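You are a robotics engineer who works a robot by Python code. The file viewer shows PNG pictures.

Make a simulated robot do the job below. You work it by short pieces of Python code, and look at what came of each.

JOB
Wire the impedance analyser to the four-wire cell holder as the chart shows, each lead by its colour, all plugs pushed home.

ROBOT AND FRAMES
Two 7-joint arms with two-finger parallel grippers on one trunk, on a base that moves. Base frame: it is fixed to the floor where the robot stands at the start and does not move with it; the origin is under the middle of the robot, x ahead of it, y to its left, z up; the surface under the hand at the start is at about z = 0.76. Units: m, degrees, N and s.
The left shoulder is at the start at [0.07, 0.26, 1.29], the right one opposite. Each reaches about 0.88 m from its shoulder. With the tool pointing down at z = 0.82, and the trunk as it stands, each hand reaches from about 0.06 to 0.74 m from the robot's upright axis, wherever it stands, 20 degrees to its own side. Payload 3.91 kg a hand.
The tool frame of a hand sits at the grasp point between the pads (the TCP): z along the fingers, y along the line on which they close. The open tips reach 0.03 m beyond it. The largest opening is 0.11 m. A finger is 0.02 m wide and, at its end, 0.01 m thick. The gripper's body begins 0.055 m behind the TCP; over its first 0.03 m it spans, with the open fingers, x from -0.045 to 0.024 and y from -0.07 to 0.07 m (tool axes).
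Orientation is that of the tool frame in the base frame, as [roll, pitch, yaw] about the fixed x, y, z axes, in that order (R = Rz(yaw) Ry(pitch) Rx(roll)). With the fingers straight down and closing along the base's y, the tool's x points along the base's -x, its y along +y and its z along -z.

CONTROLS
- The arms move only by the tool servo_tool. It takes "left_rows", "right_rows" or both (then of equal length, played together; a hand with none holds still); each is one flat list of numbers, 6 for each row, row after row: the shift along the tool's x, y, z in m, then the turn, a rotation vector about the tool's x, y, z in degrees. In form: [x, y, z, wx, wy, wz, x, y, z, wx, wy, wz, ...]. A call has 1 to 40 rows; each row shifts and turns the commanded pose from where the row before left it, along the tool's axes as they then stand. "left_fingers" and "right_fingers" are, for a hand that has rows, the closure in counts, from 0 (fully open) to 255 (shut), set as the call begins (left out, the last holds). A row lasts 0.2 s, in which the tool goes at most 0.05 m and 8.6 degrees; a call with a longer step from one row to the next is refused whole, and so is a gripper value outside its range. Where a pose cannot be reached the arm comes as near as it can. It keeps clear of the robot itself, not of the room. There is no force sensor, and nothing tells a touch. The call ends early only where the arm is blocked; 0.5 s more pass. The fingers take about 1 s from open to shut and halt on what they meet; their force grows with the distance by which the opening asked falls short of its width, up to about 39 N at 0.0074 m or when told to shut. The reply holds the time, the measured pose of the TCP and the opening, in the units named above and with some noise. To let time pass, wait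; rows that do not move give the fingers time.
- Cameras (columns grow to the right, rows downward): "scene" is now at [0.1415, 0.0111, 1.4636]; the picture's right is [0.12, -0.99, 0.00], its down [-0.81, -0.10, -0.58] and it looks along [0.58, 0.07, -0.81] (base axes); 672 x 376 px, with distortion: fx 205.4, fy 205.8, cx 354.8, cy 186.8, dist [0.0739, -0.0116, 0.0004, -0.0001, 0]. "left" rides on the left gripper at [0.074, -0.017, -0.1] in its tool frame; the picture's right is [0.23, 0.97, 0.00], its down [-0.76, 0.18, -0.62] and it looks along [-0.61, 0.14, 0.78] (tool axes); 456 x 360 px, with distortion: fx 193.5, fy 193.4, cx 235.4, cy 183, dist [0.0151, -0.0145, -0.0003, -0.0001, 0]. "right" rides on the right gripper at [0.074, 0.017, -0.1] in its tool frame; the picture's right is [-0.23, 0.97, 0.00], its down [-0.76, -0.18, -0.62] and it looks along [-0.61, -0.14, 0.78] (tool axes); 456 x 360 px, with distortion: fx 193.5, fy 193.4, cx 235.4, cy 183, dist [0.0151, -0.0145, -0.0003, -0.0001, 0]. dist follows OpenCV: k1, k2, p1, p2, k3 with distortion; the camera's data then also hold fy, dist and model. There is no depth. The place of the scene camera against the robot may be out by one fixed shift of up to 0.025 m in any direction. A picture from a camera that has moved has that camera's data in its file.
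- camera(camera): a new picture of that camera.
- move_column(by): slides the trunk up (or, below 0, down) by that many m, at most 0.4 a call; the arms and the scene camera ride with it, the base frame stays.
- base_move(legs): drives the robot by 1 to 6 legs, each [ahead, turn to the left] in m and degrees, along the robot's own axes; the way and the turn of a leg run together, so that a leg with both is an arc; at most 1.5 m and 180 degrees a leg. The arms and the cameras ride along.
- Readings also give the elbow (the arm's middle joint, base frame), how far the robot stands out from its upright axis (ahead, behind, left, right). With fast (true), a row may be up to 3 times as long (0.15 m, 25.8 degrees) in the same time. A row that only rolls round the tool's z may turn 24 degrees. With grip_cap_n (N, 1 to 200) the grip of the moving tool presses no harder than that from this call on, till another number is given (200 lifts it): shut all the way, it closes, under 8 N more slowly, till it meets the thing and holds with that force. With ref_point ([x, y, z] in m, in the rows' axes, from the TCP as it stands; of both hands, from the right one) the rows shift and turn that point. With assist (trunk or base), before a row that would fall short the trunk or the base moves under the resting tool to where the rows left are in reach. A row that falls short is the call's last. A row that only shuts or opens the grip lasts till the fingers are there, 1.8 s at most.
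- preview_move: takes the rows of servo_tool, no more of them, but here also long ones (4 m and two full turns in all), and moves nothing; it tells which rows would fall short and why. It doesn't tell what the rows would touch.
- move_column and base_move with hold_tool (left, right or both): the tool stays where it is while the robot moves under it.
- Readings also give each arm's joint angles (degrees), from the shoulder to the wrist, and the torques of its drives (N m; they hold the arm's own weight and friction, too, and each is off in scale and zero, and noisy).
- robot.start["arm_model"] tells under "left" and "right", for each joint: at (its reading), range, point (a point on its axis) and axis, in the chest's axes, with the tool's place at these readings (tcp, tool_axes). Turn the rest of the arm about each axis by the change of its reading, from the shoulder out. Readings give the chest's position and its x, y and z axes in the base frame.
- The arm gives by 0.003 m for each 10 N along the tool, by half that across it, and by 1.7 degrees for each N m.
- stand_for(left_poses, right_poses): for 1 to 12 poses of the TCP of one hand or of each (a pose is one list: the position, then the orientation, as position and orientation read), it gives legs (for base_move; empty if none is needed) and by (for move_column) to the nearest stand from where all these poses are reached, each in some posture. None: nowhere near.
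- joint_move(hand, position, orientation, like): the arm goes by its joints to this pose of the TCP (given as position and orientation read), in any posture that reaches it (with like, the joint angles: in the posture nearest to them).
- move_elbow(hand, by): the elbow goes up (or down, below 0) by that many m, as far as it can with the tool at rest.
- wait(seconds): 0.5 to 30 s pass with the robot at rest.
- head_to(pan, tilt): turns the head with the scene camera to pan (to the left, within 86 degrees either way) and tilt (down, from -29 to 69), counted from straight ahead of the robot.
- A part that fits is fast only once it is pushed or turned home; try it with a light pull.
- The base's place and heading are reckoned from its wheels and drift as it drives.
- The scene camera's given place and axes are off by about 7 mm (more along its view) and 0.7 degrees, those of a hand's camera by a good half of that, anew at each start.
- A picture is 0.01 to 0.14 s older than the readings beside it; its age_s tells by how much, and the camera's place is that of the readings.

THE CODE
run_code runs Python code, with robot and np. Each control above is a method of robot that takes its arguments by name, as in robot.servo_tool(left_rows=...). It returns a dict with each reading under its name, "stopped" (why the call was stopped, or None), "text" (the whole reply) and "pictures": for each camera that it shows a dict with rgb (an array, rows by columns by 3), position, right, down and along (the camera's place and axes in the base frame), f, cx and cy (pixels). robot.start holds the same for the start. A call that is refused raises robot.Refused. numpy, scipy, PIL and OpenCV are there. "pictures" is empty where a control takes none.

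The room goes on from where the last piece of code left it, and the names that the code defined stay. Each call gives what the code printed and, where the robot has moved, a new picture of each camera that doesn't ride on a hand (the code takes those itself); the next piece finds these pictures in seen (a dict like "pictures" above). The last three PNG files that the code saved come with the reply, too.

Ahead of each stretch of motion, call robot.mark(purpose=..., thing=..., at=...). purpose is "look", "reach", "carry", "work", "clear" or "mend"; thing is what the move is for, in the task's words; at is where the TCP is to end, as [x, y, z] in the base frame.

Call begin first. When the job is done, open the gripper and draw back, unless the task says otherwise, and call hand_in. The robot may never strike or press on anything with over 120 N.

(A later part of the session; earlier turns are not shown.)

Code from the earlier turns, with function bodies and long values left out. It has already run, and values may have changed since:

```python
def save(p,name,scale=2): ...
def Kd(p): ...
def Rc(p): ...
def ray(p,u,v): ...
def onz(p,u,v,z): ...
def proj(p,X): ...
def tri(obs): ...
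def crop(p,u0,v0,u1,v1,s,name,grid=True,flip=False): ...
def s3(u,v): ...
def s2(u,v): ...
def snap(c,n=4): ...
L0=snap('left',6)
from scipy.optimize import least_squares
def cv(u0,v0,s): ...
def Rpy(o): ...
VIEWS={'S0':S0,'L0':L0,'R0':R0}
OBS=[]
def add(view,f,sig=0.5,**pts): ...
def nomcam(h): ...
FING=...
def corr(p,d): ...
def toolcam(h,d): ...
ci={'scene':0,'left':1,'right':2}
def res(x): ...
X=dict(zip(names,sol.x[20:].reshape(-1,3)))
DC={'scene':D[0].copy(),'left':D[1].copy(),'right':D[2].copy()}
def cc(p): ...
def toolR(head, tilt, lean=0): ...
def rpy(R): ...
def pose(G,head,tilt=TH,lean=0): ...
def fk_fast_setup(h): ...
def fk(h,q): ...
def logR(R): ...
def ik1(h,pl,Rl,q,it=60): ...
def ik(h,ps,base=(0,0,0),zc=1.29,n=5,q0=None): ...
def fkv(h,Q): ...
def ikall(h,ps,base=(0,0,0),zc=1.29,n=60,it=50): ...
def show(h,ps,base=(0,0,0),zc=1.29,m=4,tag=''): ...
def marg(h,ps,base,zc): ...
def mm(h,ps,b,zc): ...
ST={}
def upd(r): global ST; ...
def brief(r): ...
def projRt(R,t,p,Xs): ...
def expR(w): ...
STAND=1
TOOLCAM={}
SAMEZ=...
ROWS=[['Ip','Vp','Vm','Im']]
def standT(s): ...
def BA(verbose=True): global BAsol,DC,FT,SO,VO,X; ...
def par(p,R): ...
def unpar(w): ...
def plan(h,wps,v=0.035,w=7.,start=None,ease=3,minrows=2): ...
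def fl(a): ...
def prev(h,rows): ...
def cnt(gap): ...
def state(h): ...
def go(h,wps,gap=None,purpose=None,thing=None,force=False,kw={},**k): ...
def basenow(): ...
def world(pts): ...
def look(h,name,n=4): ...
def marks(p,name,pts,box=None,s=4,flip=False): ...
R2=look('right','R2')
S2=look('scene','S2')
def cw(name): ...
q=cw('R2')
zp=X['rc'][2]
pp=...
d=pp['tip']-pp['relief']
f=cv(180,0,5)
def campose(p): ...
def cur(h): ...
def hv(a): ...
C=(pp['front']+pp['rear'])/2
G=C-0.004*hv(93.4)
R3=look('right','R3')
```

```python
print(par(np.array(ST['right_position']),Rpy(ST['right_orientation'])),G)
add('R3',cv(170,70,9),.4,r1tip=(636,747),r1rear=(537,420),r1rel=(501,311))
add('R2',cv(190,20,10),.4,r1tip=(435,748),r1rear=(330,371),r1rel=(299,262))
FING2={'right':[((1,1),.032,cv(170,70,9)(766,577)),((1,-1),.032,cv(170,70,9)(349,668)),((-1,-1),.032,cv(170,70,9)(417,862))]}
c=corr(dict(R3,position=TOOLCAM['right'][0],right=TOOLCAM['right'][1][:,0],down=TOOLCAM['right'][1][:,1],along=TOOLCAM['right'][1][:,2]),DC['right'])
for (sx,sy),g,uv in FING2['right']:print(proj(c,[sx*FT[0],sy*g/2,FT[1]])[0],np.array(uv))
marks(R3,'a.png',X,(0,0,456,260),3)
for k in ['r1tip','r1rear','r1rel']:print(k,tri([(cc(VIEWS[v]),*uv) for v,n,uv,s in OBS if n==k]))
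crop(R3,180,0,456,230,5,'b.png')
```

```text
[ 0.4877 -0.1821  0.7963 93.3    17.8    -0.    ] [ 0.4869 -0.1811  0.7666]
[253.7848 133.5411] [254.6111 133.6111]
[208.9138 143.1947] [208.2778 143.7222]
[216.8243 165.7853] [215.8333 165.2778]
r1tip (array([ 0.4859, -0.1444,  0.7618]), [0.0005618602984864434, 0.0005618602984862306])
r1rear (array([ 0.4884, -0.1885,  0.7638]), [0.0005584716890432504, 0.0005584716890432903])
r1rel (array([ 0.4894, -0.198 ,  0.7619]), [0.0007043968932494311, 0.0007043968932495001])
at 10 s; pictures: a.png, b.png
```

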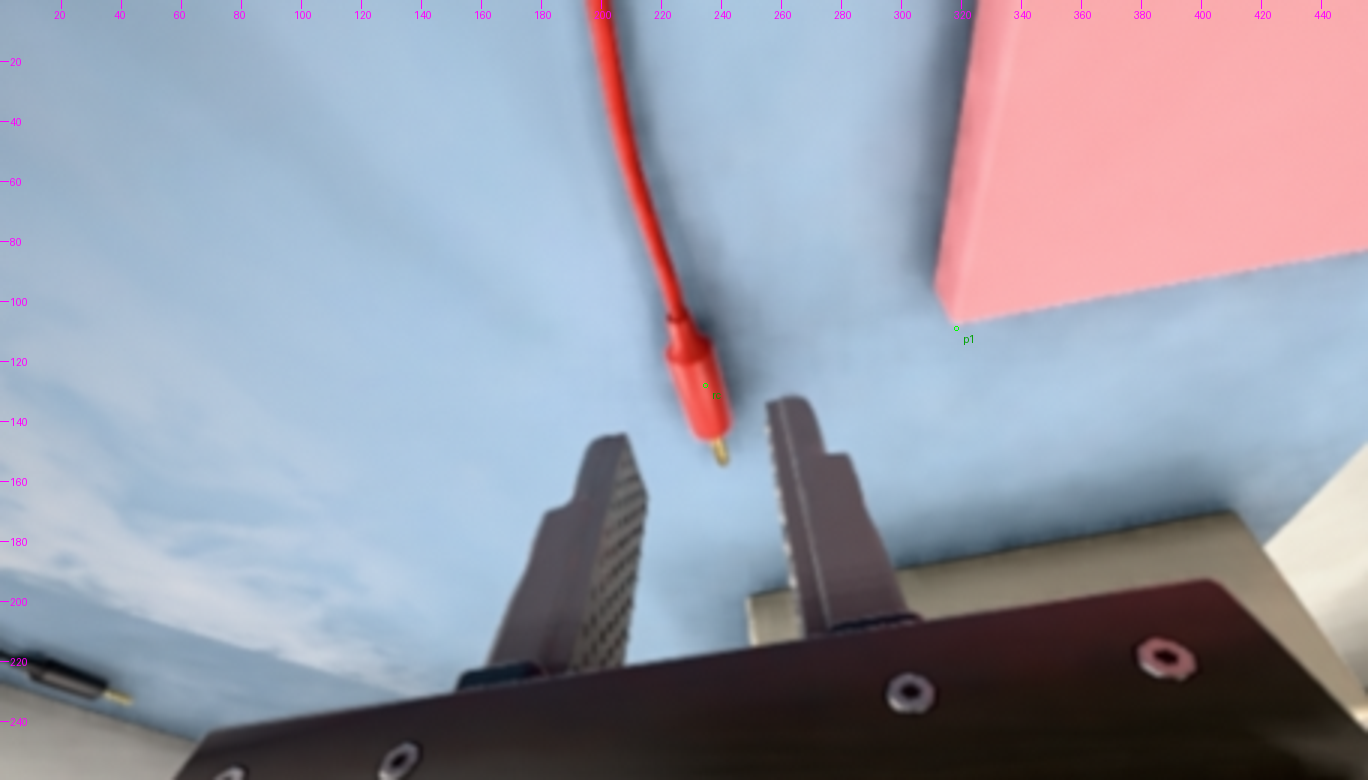

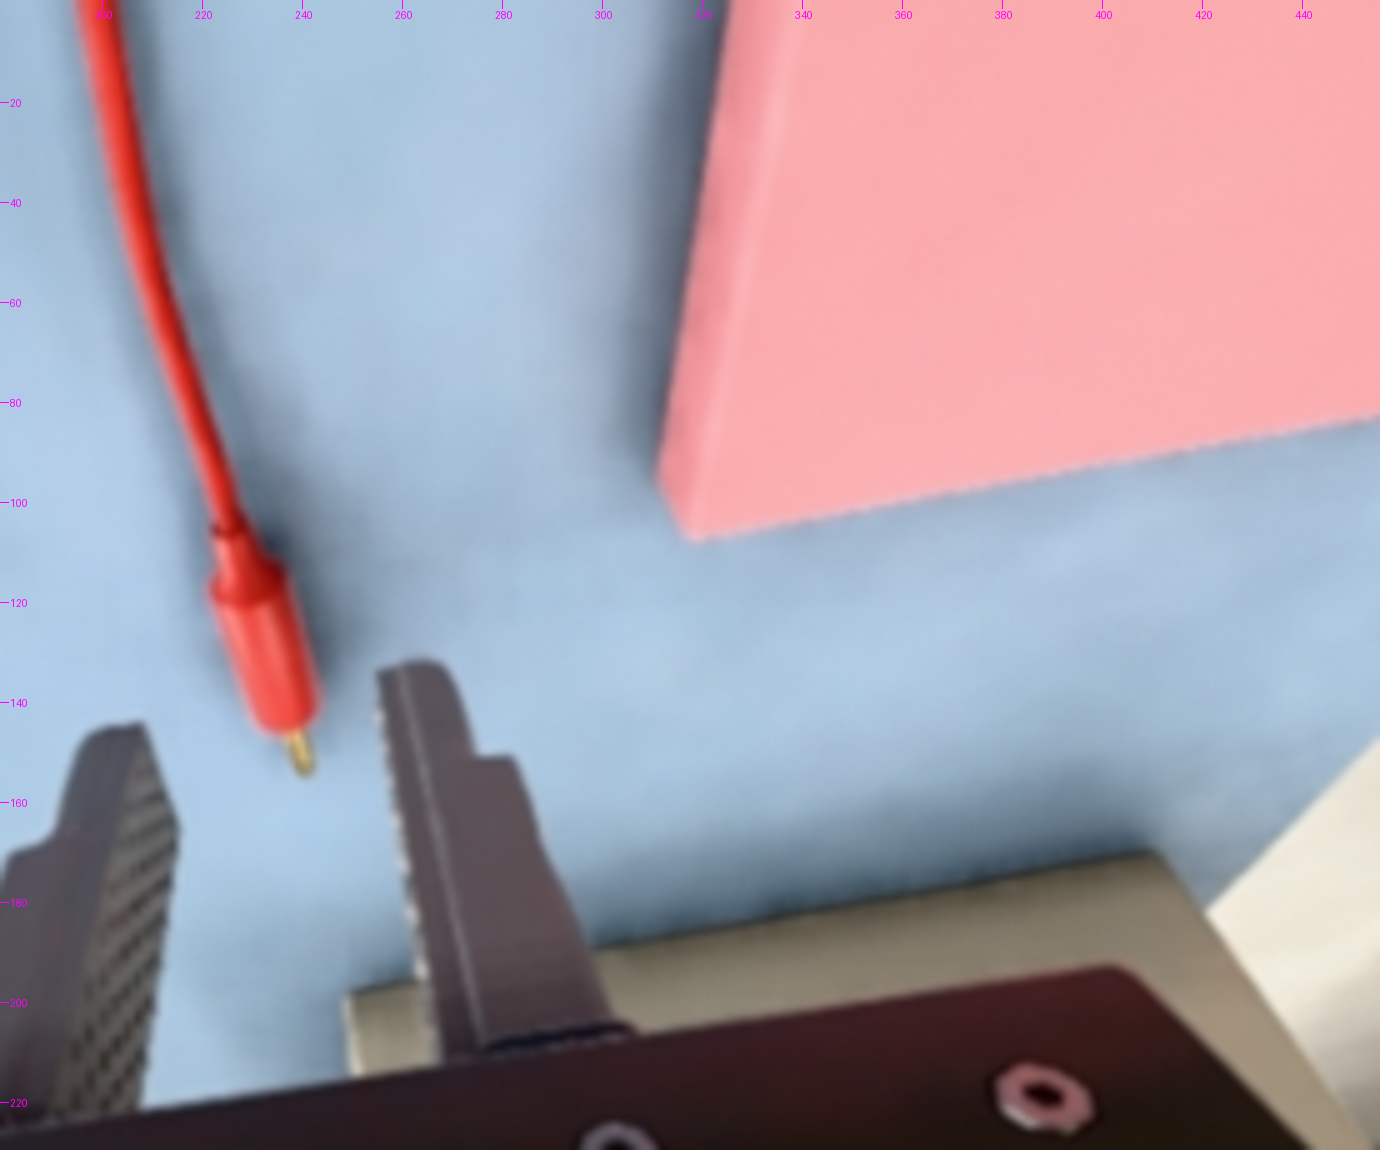

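```python
add('R3',cv(180,0,5),.7,p1=(692,543),hbr0=(343,993),hfr0=(1157,849),p10=(657,478))
add('R2',cv(180,0,5),.7,hbr0=(318,738),hfr0=(983,579),p10=(512,190))
add('S1',cv(340,200,9),hfr0=(654,884))
add('S0',cv(270,130,8),hfr0=(869,1248))
SAMEZ+=[('r1tip','r1rear'),('r1rel','r1rear'),('r1rear','rc'),('hbr0','hfr0'),('hbr0','p10')]
BA()
for k in ['r1tip','r1rear','r1rel','rc','hbr0','hfr0','p10','stand','boxb','hbr','Ip']:print(k,X[k])
print(VO['R2'],VO['R3'])
for n in ['R2','R3']:
    p=VIEWS[n];st=p['st'];Rt=Rpy(st['right_orientation']);print(Rt.T@(p['position']-st['right_position']))
```

```text
rms 0.45 bad [] 
DC {'scene': array([ 0.018 , -0.0043,  0.0004,  0.0034,  0.0049, -0.0074]), 'left': array([-0.0016,  0.0038,  0.001 , -0.0028, -0.0058, -0.0007]), 'right': array([ 0.0015,  0.0024,  0.0083,  0.0004, -0.0024, -0.0036])} FT [0.0097 0.0292] 
SO [[-0.0001, -0.0004, -0.001], [-0.0, 0.0, -0.0]]
r1tip [ 0.4858 -0.1472  0.7651]
r1rear [ 0.4884 -0.1894  0.7653]
r1rel [ 0.4893 -0.1997  0.7652]
rc [ 0.4871 -0.1788  0.7655]
hbr0 [ 0.4878 -0.0517  0.7612]
hfr0 [ 0.2905 -0.0675  0.7611]
p10 [ 0.4272 -0.192   0.7614]
stand [0.4702 0.6657 0.7609]
boxb [ 0.4857 -0.4555  0.7608]
hbr [ 0.4871 -0.0536  0.8429]
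Ip [0.558  0.2467 0.8039]
[ 0.0004 -0.0003 -0.0002 -0.0005 -0.0006 -0.0002] [-0.0004  0.0002  0.0001  0.0003  0.0002  0.0003]
[ 0.0727  0.0174 -0.101 ]
[ 0.0733  0.0162 -0.1009]
at 10 s; pictures: none, as the robot has not moved
```

```python
def cur(h):
    p1,R1_=campose(dict(robot.camera(camera=h)['pictures'][h],cam=h));return p1,R1_
def cam2world_off(name):  # fitted minus reported position of that view
    return VO[name][:3]
G=X['r1rear']+0.010*hv(93.8)-VO['R3'][:3]
go('right',[[G[0],G[1],0.7700,93.8,18]],purpose='reach',thing='red lead, near plug',v=0.015)
print(ST['right_joint torques'],R3['st']['right_joint torques'])
R4=look('right','R4');crop(R4,170,90,310,210,9,'a.png')
print(par(np.array(ST['right_position']),Rpy(ST['right_orientation'])),G)
```

```text
4 rows
right G [ 0.488  -0.1806  0.7702 93.5786 18.0494 -0.2972] gap 0.032 q [46.7, 54.0, -97.8, 81.9, -30.3, -4.6, 40.6] elbow [0.4045, -0.405, 1.216] chest z 1.389 stopped None t 11.3
[13.22, 9.79, 3.94, 1.7, 0.32, 0.1, 0.23] [14.02, 8.95, 3.8, 1.44, 0.31, 0.2, 0.27]
[ 0.4884 -0.1802  0.7694 93.5379 18.1001 -0.1901] [ 0.4881 -0.1796  0.7652]
at 11 s; pictures: scene, a.png
```

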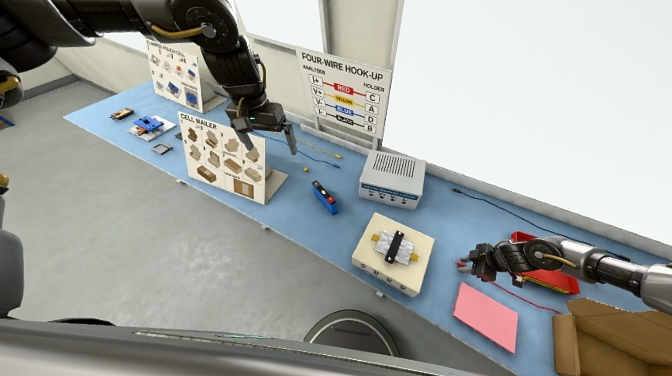

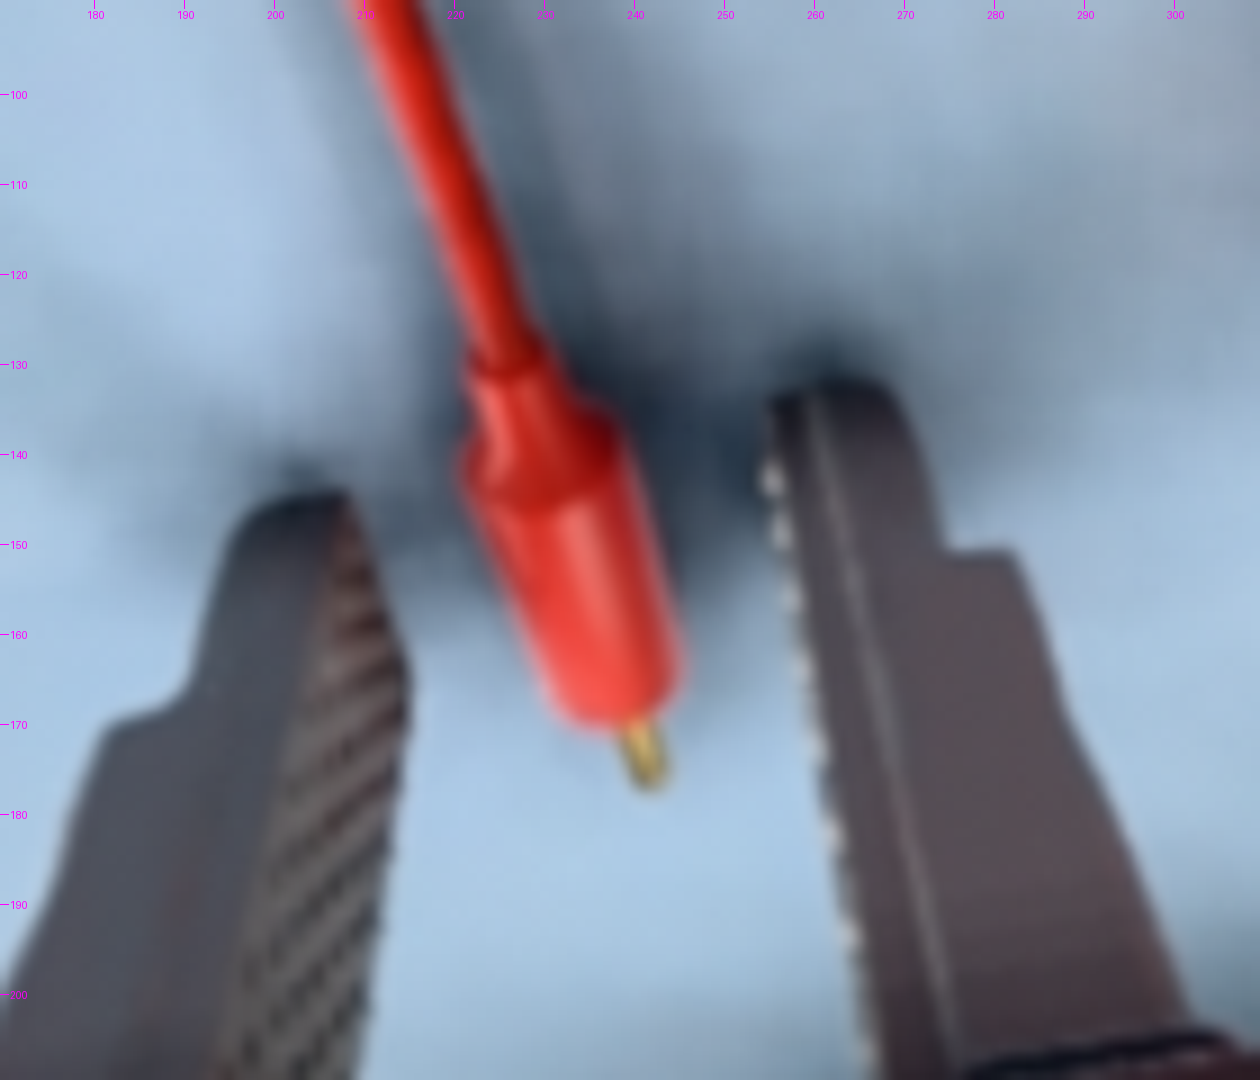

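```python
add('R4',cv(170,90,9),.4,r1tip=(647,768),r1rear=(542,445),r1rel=(505,349))
BA()
def tcam(h):
    t,R=TOOLCAM[h];return corr(dict(L0,position=t,right=R[:,0],down=R[:,1],along=R[:,2]),DC[h])
def toolw(name):  # fitted tool pose of a view
    q=cw(name);c=tcam(VIEWS[name]['cam']);Rt=Rc(q)@Rc(c).T;return q['position']-Rt@c['position'],Rt
p_,R_=toolw('R4');print(par(p_,R_))
for k in ['r1tip','r1rear','r1rel']:print(k,X[k],R_.T@(X[k]-p_))
print('lowest corner',p_+R_@[FT[0],0,FT[1]])
robot.mark(purpose='reach',thing='red lead, near plug',at=fl(p_))
r=upd(robot.servo_tool(right_rows=[0]*6,right_fingers=255));state('right')
R5=look('right','R5');crop(R5,170,90,310,210,9,'a.png')
```

```text
rms 0.45 bad [] 
DC {'scene': array([ 0.018 , -0.0045,  0.0001,  0.0032,  0.0049, -0.0077]), 'left': array([-0.0017,  0.0039,  0.0009, -0.0027, -0.0055, -0.0008]), 'right': array([ 0.0015,  0.0025,  0.0082,  0.0006, -0.0024, -0.004 ])} FT [0.0097 0.029 ] 
SO [[-0.0, -0.0004, -0.001], [-0.0, 0.0, -0.0]]
[ 0.4875 -0.1804  0.7704 93.5937 18.061  -0.2865]
r1tip [ 0.4862 -0.147   0.7647] [-0.03   -0.0007  0.0398]
r1rear [ 0.4887 -0.1895  0.7648] [ 0.0104 -0.0006  0.0265]
r1rel [ 0.4896 -0.1997  0.7649] [ 0.0201 -0.0008  0.0232]
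lowest corner [ 0.488  -0.1881  0.7626]
right G [ 0.4881 -0.1807  0.7702 93.5657 18.0676 -0.3418] gap 0.0109 q [46.7, 54.0, -97.8, 81.9, -30.2, -4.6, 40.6] elbow [0.4045, -0.405, 1.216] chest z 1.3889 stopped None t 12.1
at 12 s; pictures: scene, a.png
```

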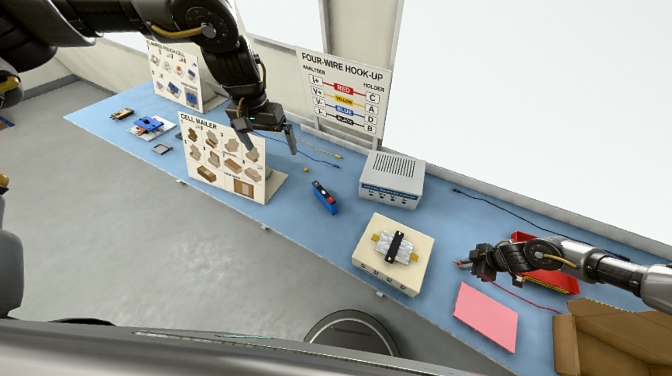

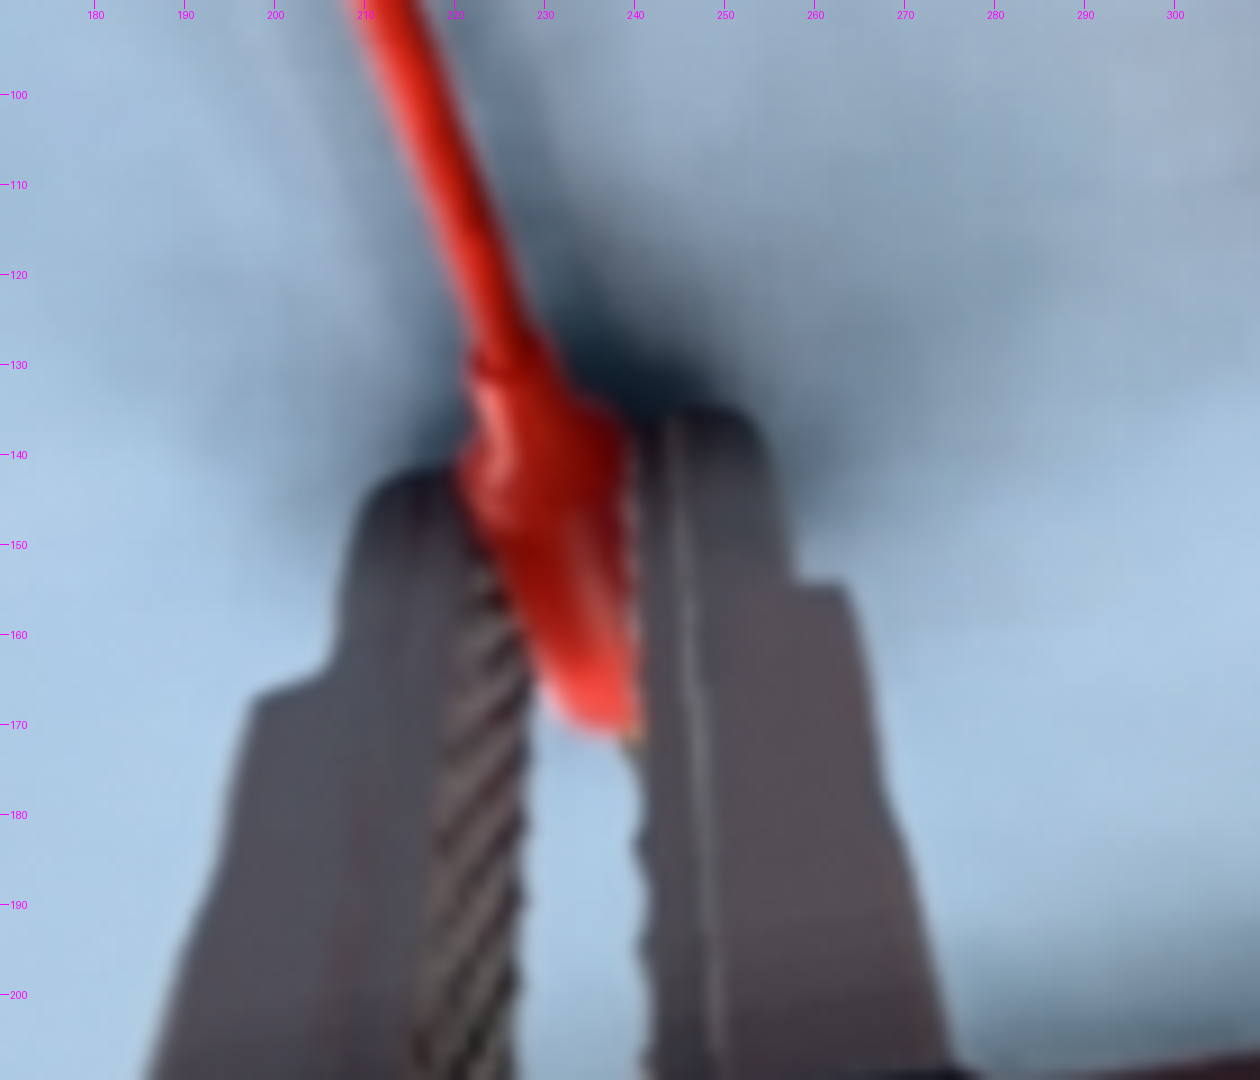

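```python
d=X['Ip']-X['Im'];HA=np.degrees(np.arctan2(-d[0],d[1]));print(HA)
Gh=X['Ip']-0.066*hv(HA)+[0,0,.05];print(Gh)
wps=[[.490,-.165,.82,93,18],[.505,-.06,.90,80,18],[.515,.10,.915,48,18],[.50,.21,.895,22,18],[*Gh,HA,18]]
rows,Q=plan('right',wps,v=0.03,w=6);print(len(rows),prev('right',rows))
```

```text
15.71549200009454
[0.4946 0.229  0.8539]
20 every row is in reach
at 12 s; pictures: scene
```

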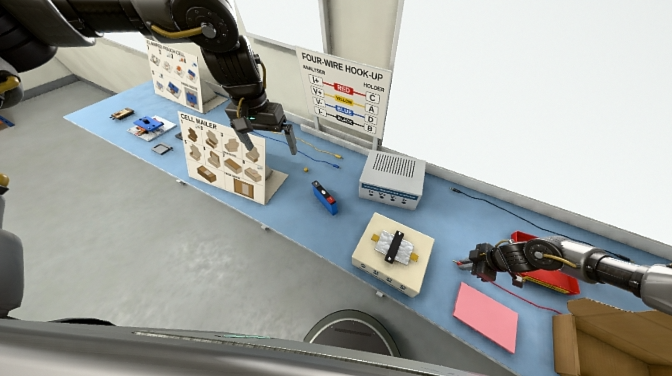

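```python
rows2,Q=plan('right',wps+[[*(X['Ip']-0.042*hv(HA)+[0,0,.005]),HA,18],[*(X['Ip']-0.010*hv(HA)+[0,0,.005]),HA,18]],v=0.04,w=7);t=prev('right',rows2);print(t)
if 'every' in t:
    go('right',wps,purpose='carry',thing='red lead, plug to analyser I+',v=0.03,w=6)
    R6=look('right','R6');marks(R6,'a.png',X,(0,0,456,260),3);crop(R6,170,90,310,210,9,'b.png')
```

```text
every row is in reach
20 rows
right G [ 0.4933  0.2302  0.8562 16.1426 17.7672  0.0166] gap 0.0109 q [59.3, -4.7, -85.9, 47.7, -59.6, -40.5, 138.6] elbow [0.3937, -0.0247, 1.2047] chest z 1.3914 stopped None t 16.6
at 17 s; pictures: scene, a.png, b.png
```

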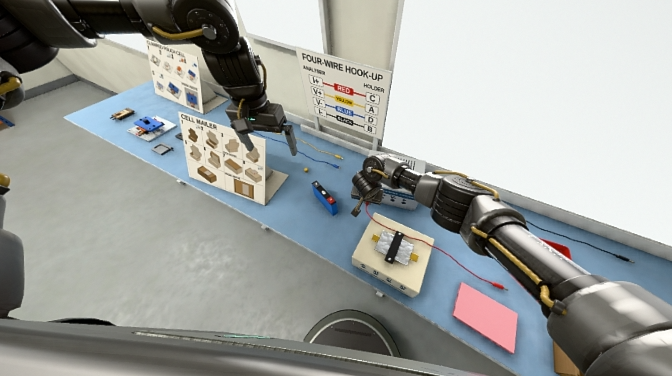

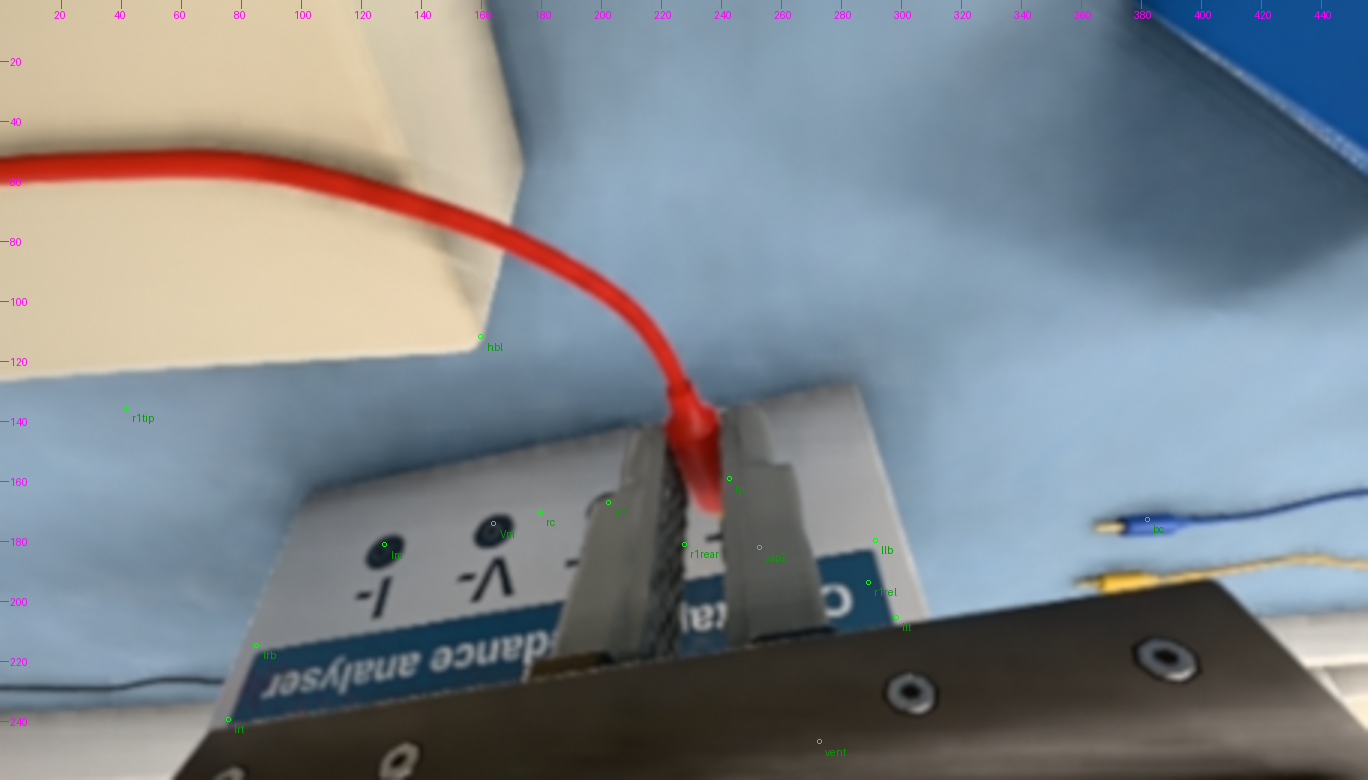

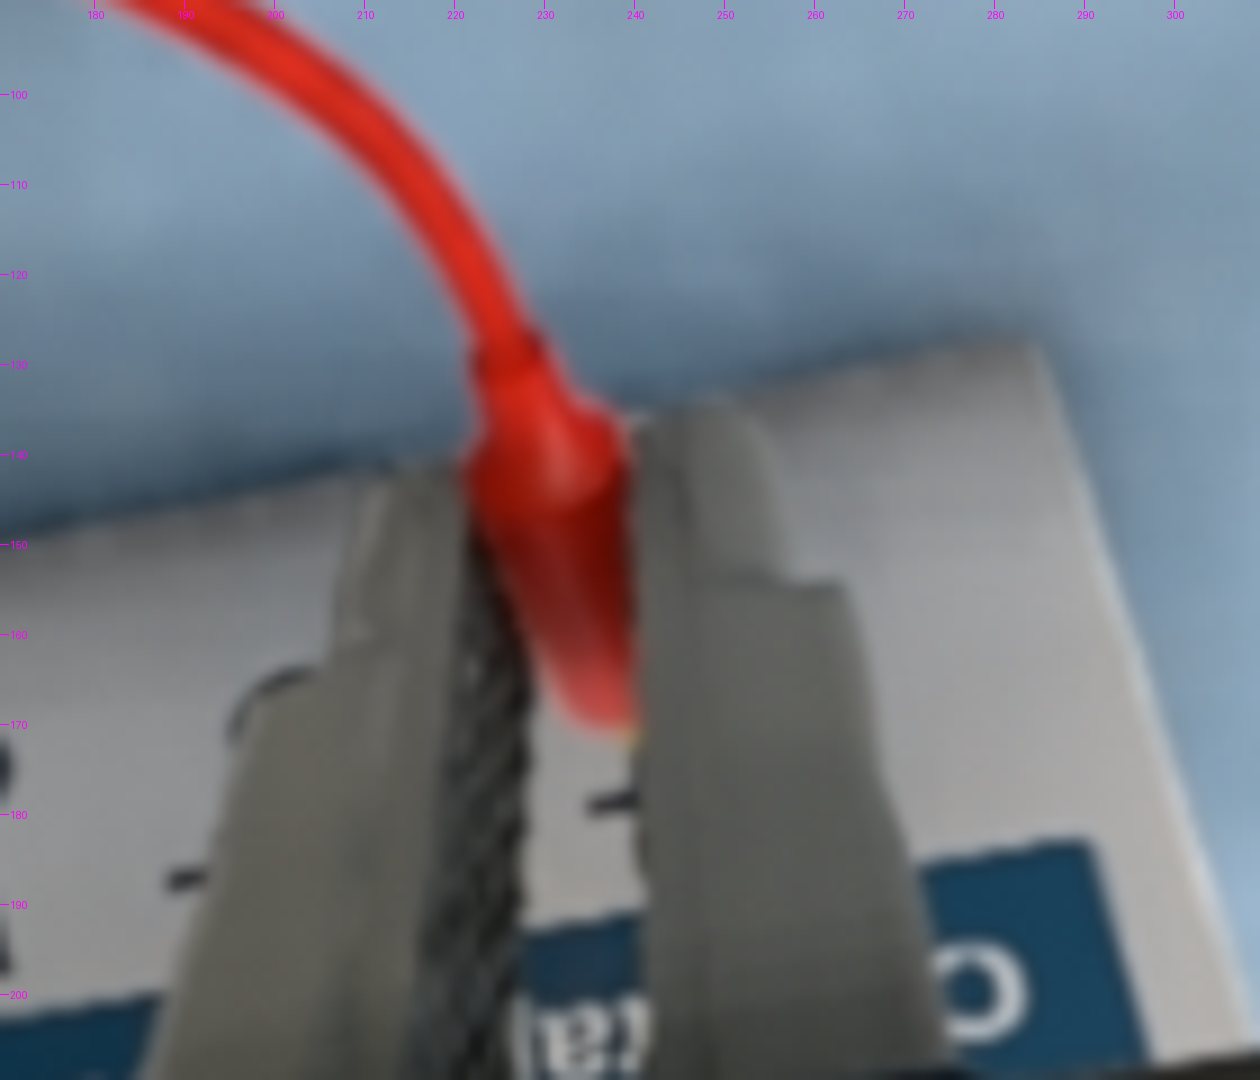

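```python
crop(R6,65,150,215,250,9,'a.png')
p=dict(R6);p['rgb']=np.clip((R6['rgb'].astype(float)-10)*2.6,0,255).astype(np.uint8);crop(p,115,165,180,200,18,'b.png')
crop(R6,130,40,200,130,8,'c.png')
```

```text
at 17 s; pictures: a.png, b.png, c.png
```

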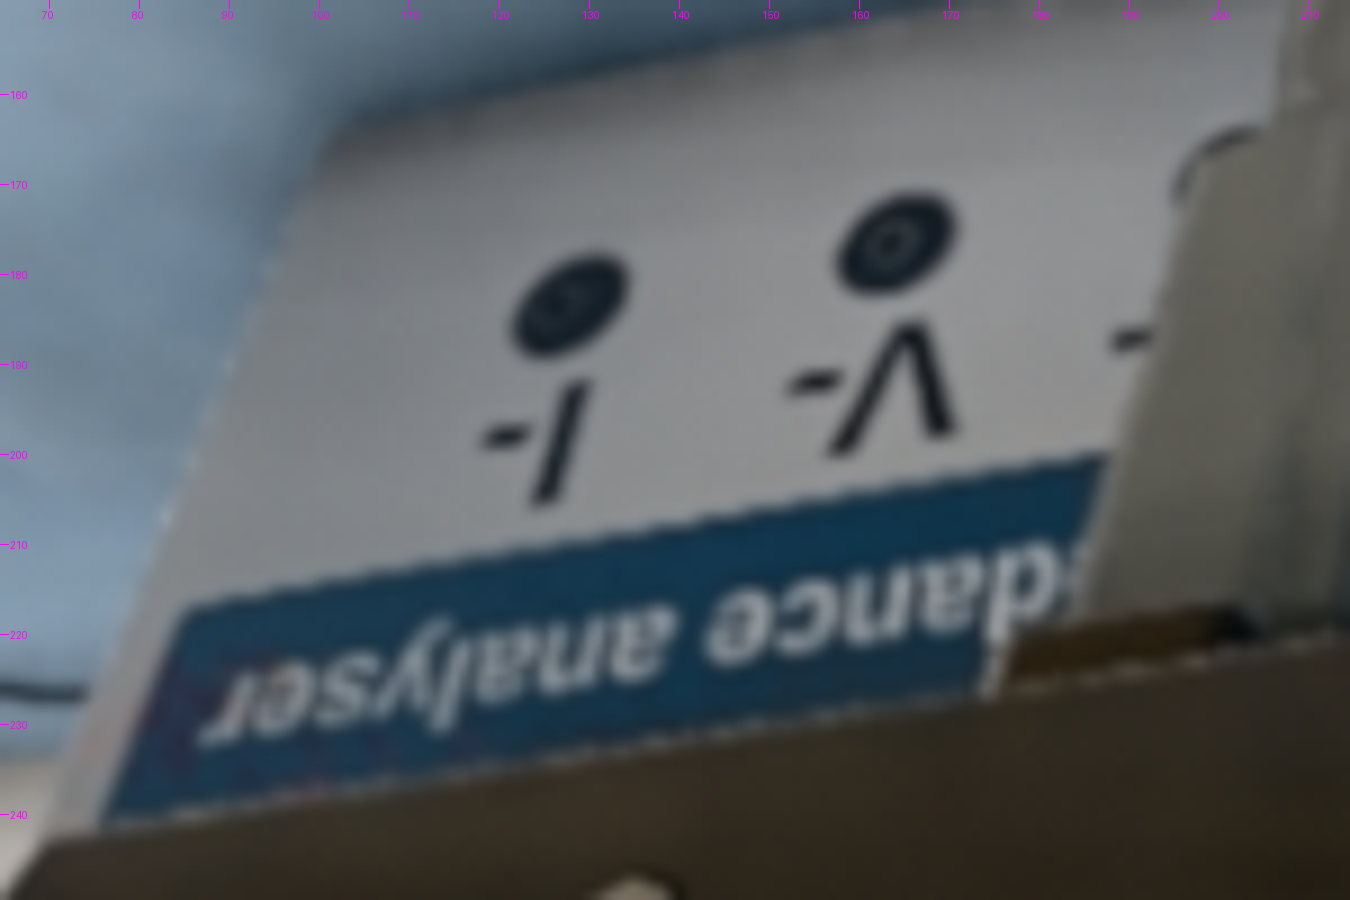

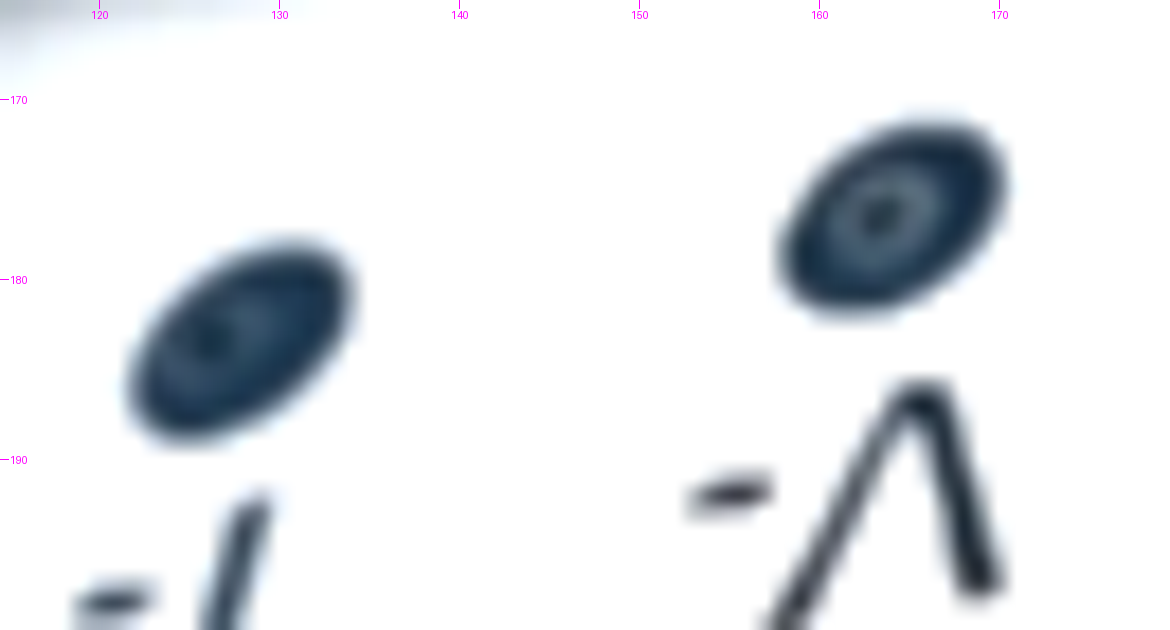

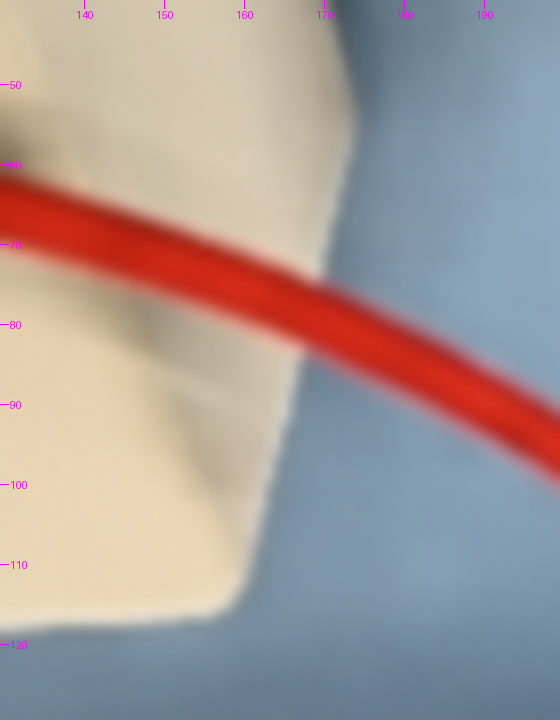

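```python
from scipy import ndimage as ndi
def blob(p,u,v,r=10,dark=True):
    g=p['rgb'].astype(float).mean(2);u0,v0=int(round(u))-r,int(round(v))-r;w=g[v0:v0+2*r+1,u0:u0+2*r+1]
    if not dark:w=255-w
    w=ndi.zoom(w,4,order=3,grid_mode=True,mode='nearest');bg=np.percentile(w,75);fg=np.percentile(w,5);m=w<(bg+fg)/2
    m=ndi.binary_fill_holes(m);lab,n=ndi.label(m);cs=np.array(ndi.center_of_mass(m,lab,range(1,n+1)));k=np.linalg.norm(cs-np.array(w.shape)/2,axis=1).argmin()
    return np.array([u0+(cs[k][1]+.5)/4-.5,v0+(cs[k][0]+.5)/4-.5]),(lab==k+1).sum()/16
def addpx(view,sig=.25,**pts):
    for n,uv in pts.items(): OBS.append((view,n,np.array(uv,float),sig))
a,ar=blob(R6,127.8,183.5);b_,br=blob(R6,164,176.6);print(a,ar,b_,br)
addpx('R6',Im=a,Vm=b_)
add('R6',cv(65,150,9),.4,lrb=(186,611),lrt=(100,826))
add('R6',cv(170,90,9),.4,llb=(1089,837))
add('R6',cv(130,40,8),1.0,hbl=(238,616))
PLANES=[['Ip','Vp','Vm','Im','llb','llt','lrb','lrt']]
import inspect
def extra(XX,ni):
    r=[]
    for pl in PLANES:
        if not all(k in ni for k in pl[:4]):continue
        a,b=XX[ni[pl[0]]],XX[ni[pl[3]]];t=(a-b)[:2];t=t/np.linalg.norm(t);n=np.array([t[1],-t[0]])
        r+=[(XX[ni[k]]-a)[:2]@n/.0003 for k in pl[4:] if k in ni]
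        r+=[(XX[ni[k]][2]-a[2])/.0001 for k in pl[1:4]]
    a,b=XX[ni['Ip']],XX[ni['Im']];t=(a-b)/np.linalg.norm(a-b);m=(a+b)/2
    r+=[((XX[ni['llb']]+XX[ni['lrb']])/2-m)@t/.0004,(XX[ni['llb']]-XX[ni['llt']])@t/.0003,(XX[ni['lrb']]-XX[ni['lrt']])@t/.0003,(XX[ni['llb']]-XX[ni['lrb']])[2]/.0002]
    return r
def BA(verbose=True,only=None):
    global X,DC,SO,VO,FT,BAsol
    cnt_={}
    for o in OBS: cnt_[o[1]]=cnt_.get(o[1],0)+1
    names=sorted(k for k in cnt_ if cnt_[k]>=2 or k in X);vs=list(VIEWS);ns=STAND+1;ni={k:i for i,k in enumerate(names)}
    X0=np.array([X[k] if k in X else tri([(cc(VIEWS[v]),*uv) for v,n,uv,s in OBS if n==k])[0] for k in names])
    byv={v:[o for o in OBS if o[0]==v and o[1] in ni] for v in vs};vs=[v for v in vs if byv[v]]
    pre={v:(Rc(VIEWS[v]),VIEWS[v]['position'],[ni[o[1]] for o in byv[v]],np.array([o[2] for o in byv[v]]),np.array([o[3] for o in byv[v]])[:,None]) for v in vs}
    a=20;b=a+3*ns;c=b+6*len(vs)
    def res(x):
        D=x[:18].reshape(3,6);S=x[a:b].reshape(-1,3);VV=x[b:c].reshape(-1,6);XX=x[c:].reshape(-1,3);r=[]
        ED=[expR(d[3:]) for d in D];TS=[standT(s) for s in S]
        for j,v in enumerate(vs):
            p=VIEWS[v];R,t,idx,uv,sg=pre[v];k=ci[p['cam']];t=t+R@D[k,:3]+VV[j,:3];R=expR(VV[j,3:])@R@ED[k];Rs,ts=TS[p['stand']]
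            r.append(((projRt(Rs@R,Rs@t+ts,p,XX[idx])-uv)/sg).ravel())
        for h in FING:
            t,R=TOOLCAM[h];k=ci[h];F=[(s,.11,uv) for s,uv in FING[h]]+FING2.get(h,[])
            r.append((projRt(R@ED[k],t+R@D[k,:3],L0,np.array([[sx*x[18],sy*g/2,x[19]] for (sx,sy),g,uv in F]))-np.array([f[2] for f in F])).ravel()/.7)
        r+=[D[0]/np.array([.015]*3+[.012]*3),D[1]/np.array([.004]*3+[.006]*3),D[2]/np.array([.004]*3+[.006]*3),[(x[18]-.01)/.002,(x[19]-.03)/.002]]
        r+=[S[-1]/1e-5,(np.diff(S,axis=0)/np.array([.01,.01,.02])).ravel(),(VV/np.array([.0006]*3+[.0015]*3)).ravel(),((XX-X0)/.3).ravel()]
        r.append([(XX[ni[u],2]-XX[ni[w],2])/.0005 for u,w in SAMEZ if u in ni and w in ni])
        for row in ROWS:
            if all(k in ni for k in row): r.append((np.diff(XX[[ni[k] for k in row]],2,axis=0)/.0001).ravel())
        r.append(extra(XX,ni))
        return np.concatenate(r)
    S0_=np.zeros((ns,3));S0_[:len(SO)]=SO[:ns]
    x0=np.r_[np.array([DC[k] for k in ci]).ravel(),FT,S0_.ravel(),np.array([VO.get(v,np.zeros(6)) for v in vs]).ravel(),X0.ravel()]
    sol=least_squares(res,x0,x_scale=.01,loss='soft_l1',f_scale=2,max_nfev=12,ftol=1e-4);x=sol.x;BAsol=sol
    DC={k:x[6*i:6*i+6] for k,i in ci.items()};FT=x[18:20];SO=x[a:b].reshape(-1,3);VO=dict(zip(vs,x[b:c].reshape(-1,6)));X=dict(zip(names,x[c:].reshape(-1,3)))
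    i=0;bad=[]
    for v in vs:
        for o in byv[v]:
            e=sol.fun[i:i+2]*o[3];i+=2
            if np.linalg.norm(e)>2.5*o[3]:bad.append((v,o[1],e.round(1).tolist()))
    if verbose: print('rms',np.sqrt(np.mean(sol.fun[:i]**2)).round(2),'bad',bad,'\nDC',DC,'FT',FT,'\nSO',SO.round(4).tolist())
BA()
for k in ['Ip','Vp','Vm','Im','llb','lrb','hbl','r1tip','r1rear','hbr0']:print(k,X[k])
print({k:VO[k] for k in VO if k[0]=='R'})
p_,R_=toolw('R4');TIP=R_.T@(X['r1tip']-p_);REAR=R_.T@(X['r1rear']-p_);print(TIP,REAR)
```

```text
[127.8881 183.5677] 100.375 [164.1052 176.6901] 107.25
rms 0.46 bad [] 
DC {'scene': array([ 0.0169, -0.0035, -0.0004,  0.0064,  0.0073, -0.0062]), 'left': array([-0.0012,  0.0038,  0.0001, -0.0072, -0.0089, -0.0005]), 'right': array([ 0.0018,  0.0027,  0.0076, -0.0019, -0.004 , -0.0019])} FT [0.0097 0.0282] 
SO [[0.0001, -0.0003, -0.0019], [-0.0, 0.0, 0.0]]
Ip [0.5598 0.2464 0.8059]
Vp [0.5728 0.1999 0.8059]
Vm [0.5857 0.1533 0.8059]
Im [0.5987 0.1068 0.8059]
llb [0.5475 0.2903 0.8441]
lrb [0.6108 0.0633 0.844 ]
hbl [0.4705 0.1832 0.8442]
r1tip [ 0.4863 -0.1473  0.7659]
r1rear [ 0.4887 -0.1897  0.7659]
hbr0 [ 0.4885 -0.0519  0.7623]
{'R0': array([-0.0004,  0.0001,  0.0006,  0.0002,  0.0003,  0.0002]), 'R1': array([ 0.0004,  0.0002, -0.0003,  0.0007, -0.0006, -0.0005]), 'R2': array([ 0.0007, -0.0005, -0.0003, -0.0007, -0.001 , -0.0005]), 'R3': array([-0.    ,  0.0002, -0.    ,  0.0003,  0.    ,  0.0001]), 'R4': array([-0.0003,  0.0004,  0.0003,  0.0004,  0.0002,  0.0003]), 'R6': array([-0.0005, -0.    , -0.0007, -0.    ,  0.001 , -0.0003])}
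[-0.0299 -0.0008  0.0387] [ 0.0105 -0.0005  0.0255]
at 17 s; pictures: none, as the robot has not moved
```

```python
def aim(view,TIP,sock,head,tilt,depth,up=0,left=0):
    # G-parameters that put the pin's end (2.3 mm beyond TIP) at 'depth' inside the face
    R=toolR(head,tilt);n=hv(head);T=np.array(sock)+n*(depth-0.0023)+np.array([0,0,up])+hv(head+90)*left
    p=T-R@TIP;return par(p,R)
d=X['Ip']-X['Im'];HA=np.degrees(np.arctan2(-d[0],d[1]));print(HA)
TIP=np.array([-0.0300,0,0.0383])
st=par(*toolw('R6'));print(st)
w1=aim('R6',TIP,X['Ip'],HA,17.6,-0.004);print(w1)
mid=w1.copy();mid[:3]+=-0.012*hv(HA)+np.array([0,0,.012])
go('right',[mid,w1],purpose='carry',thing='red lead, plug to analyser I+',v=0.015,start=st)
R7=look('right','R7');marks(R7,'a.png',{k:X[k] for k in PLANES[0]},(40,100,340,260),4);crop(R7,200,130,280,210,14,'b.png')
print(ST['right_joint torques'])
```

```text
15.574601051705178
[ 0.4926  0.2301  0.8554 16.1244 17.7161  0.0271]
[ 0.522   0.2359  0.8105 15.5746 17.6     0.    ]
6 rows
right G [ 0.5217  0.2356  0.8075 15.6854 17.774   0.0272] gap 0.0109 q [56.8, -13.9, -87.5, 19.4, -45.6, -29.4, 120.1] elbow [0.3486, 0.0188, 1.1959] chest z 1.3914 stopped None t 18.6
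[22.6, -5.35, 0.63, 1.47, 0.4, -0.13, 0.16]
at 19 s; pictures: scene, a.png, b.png
```

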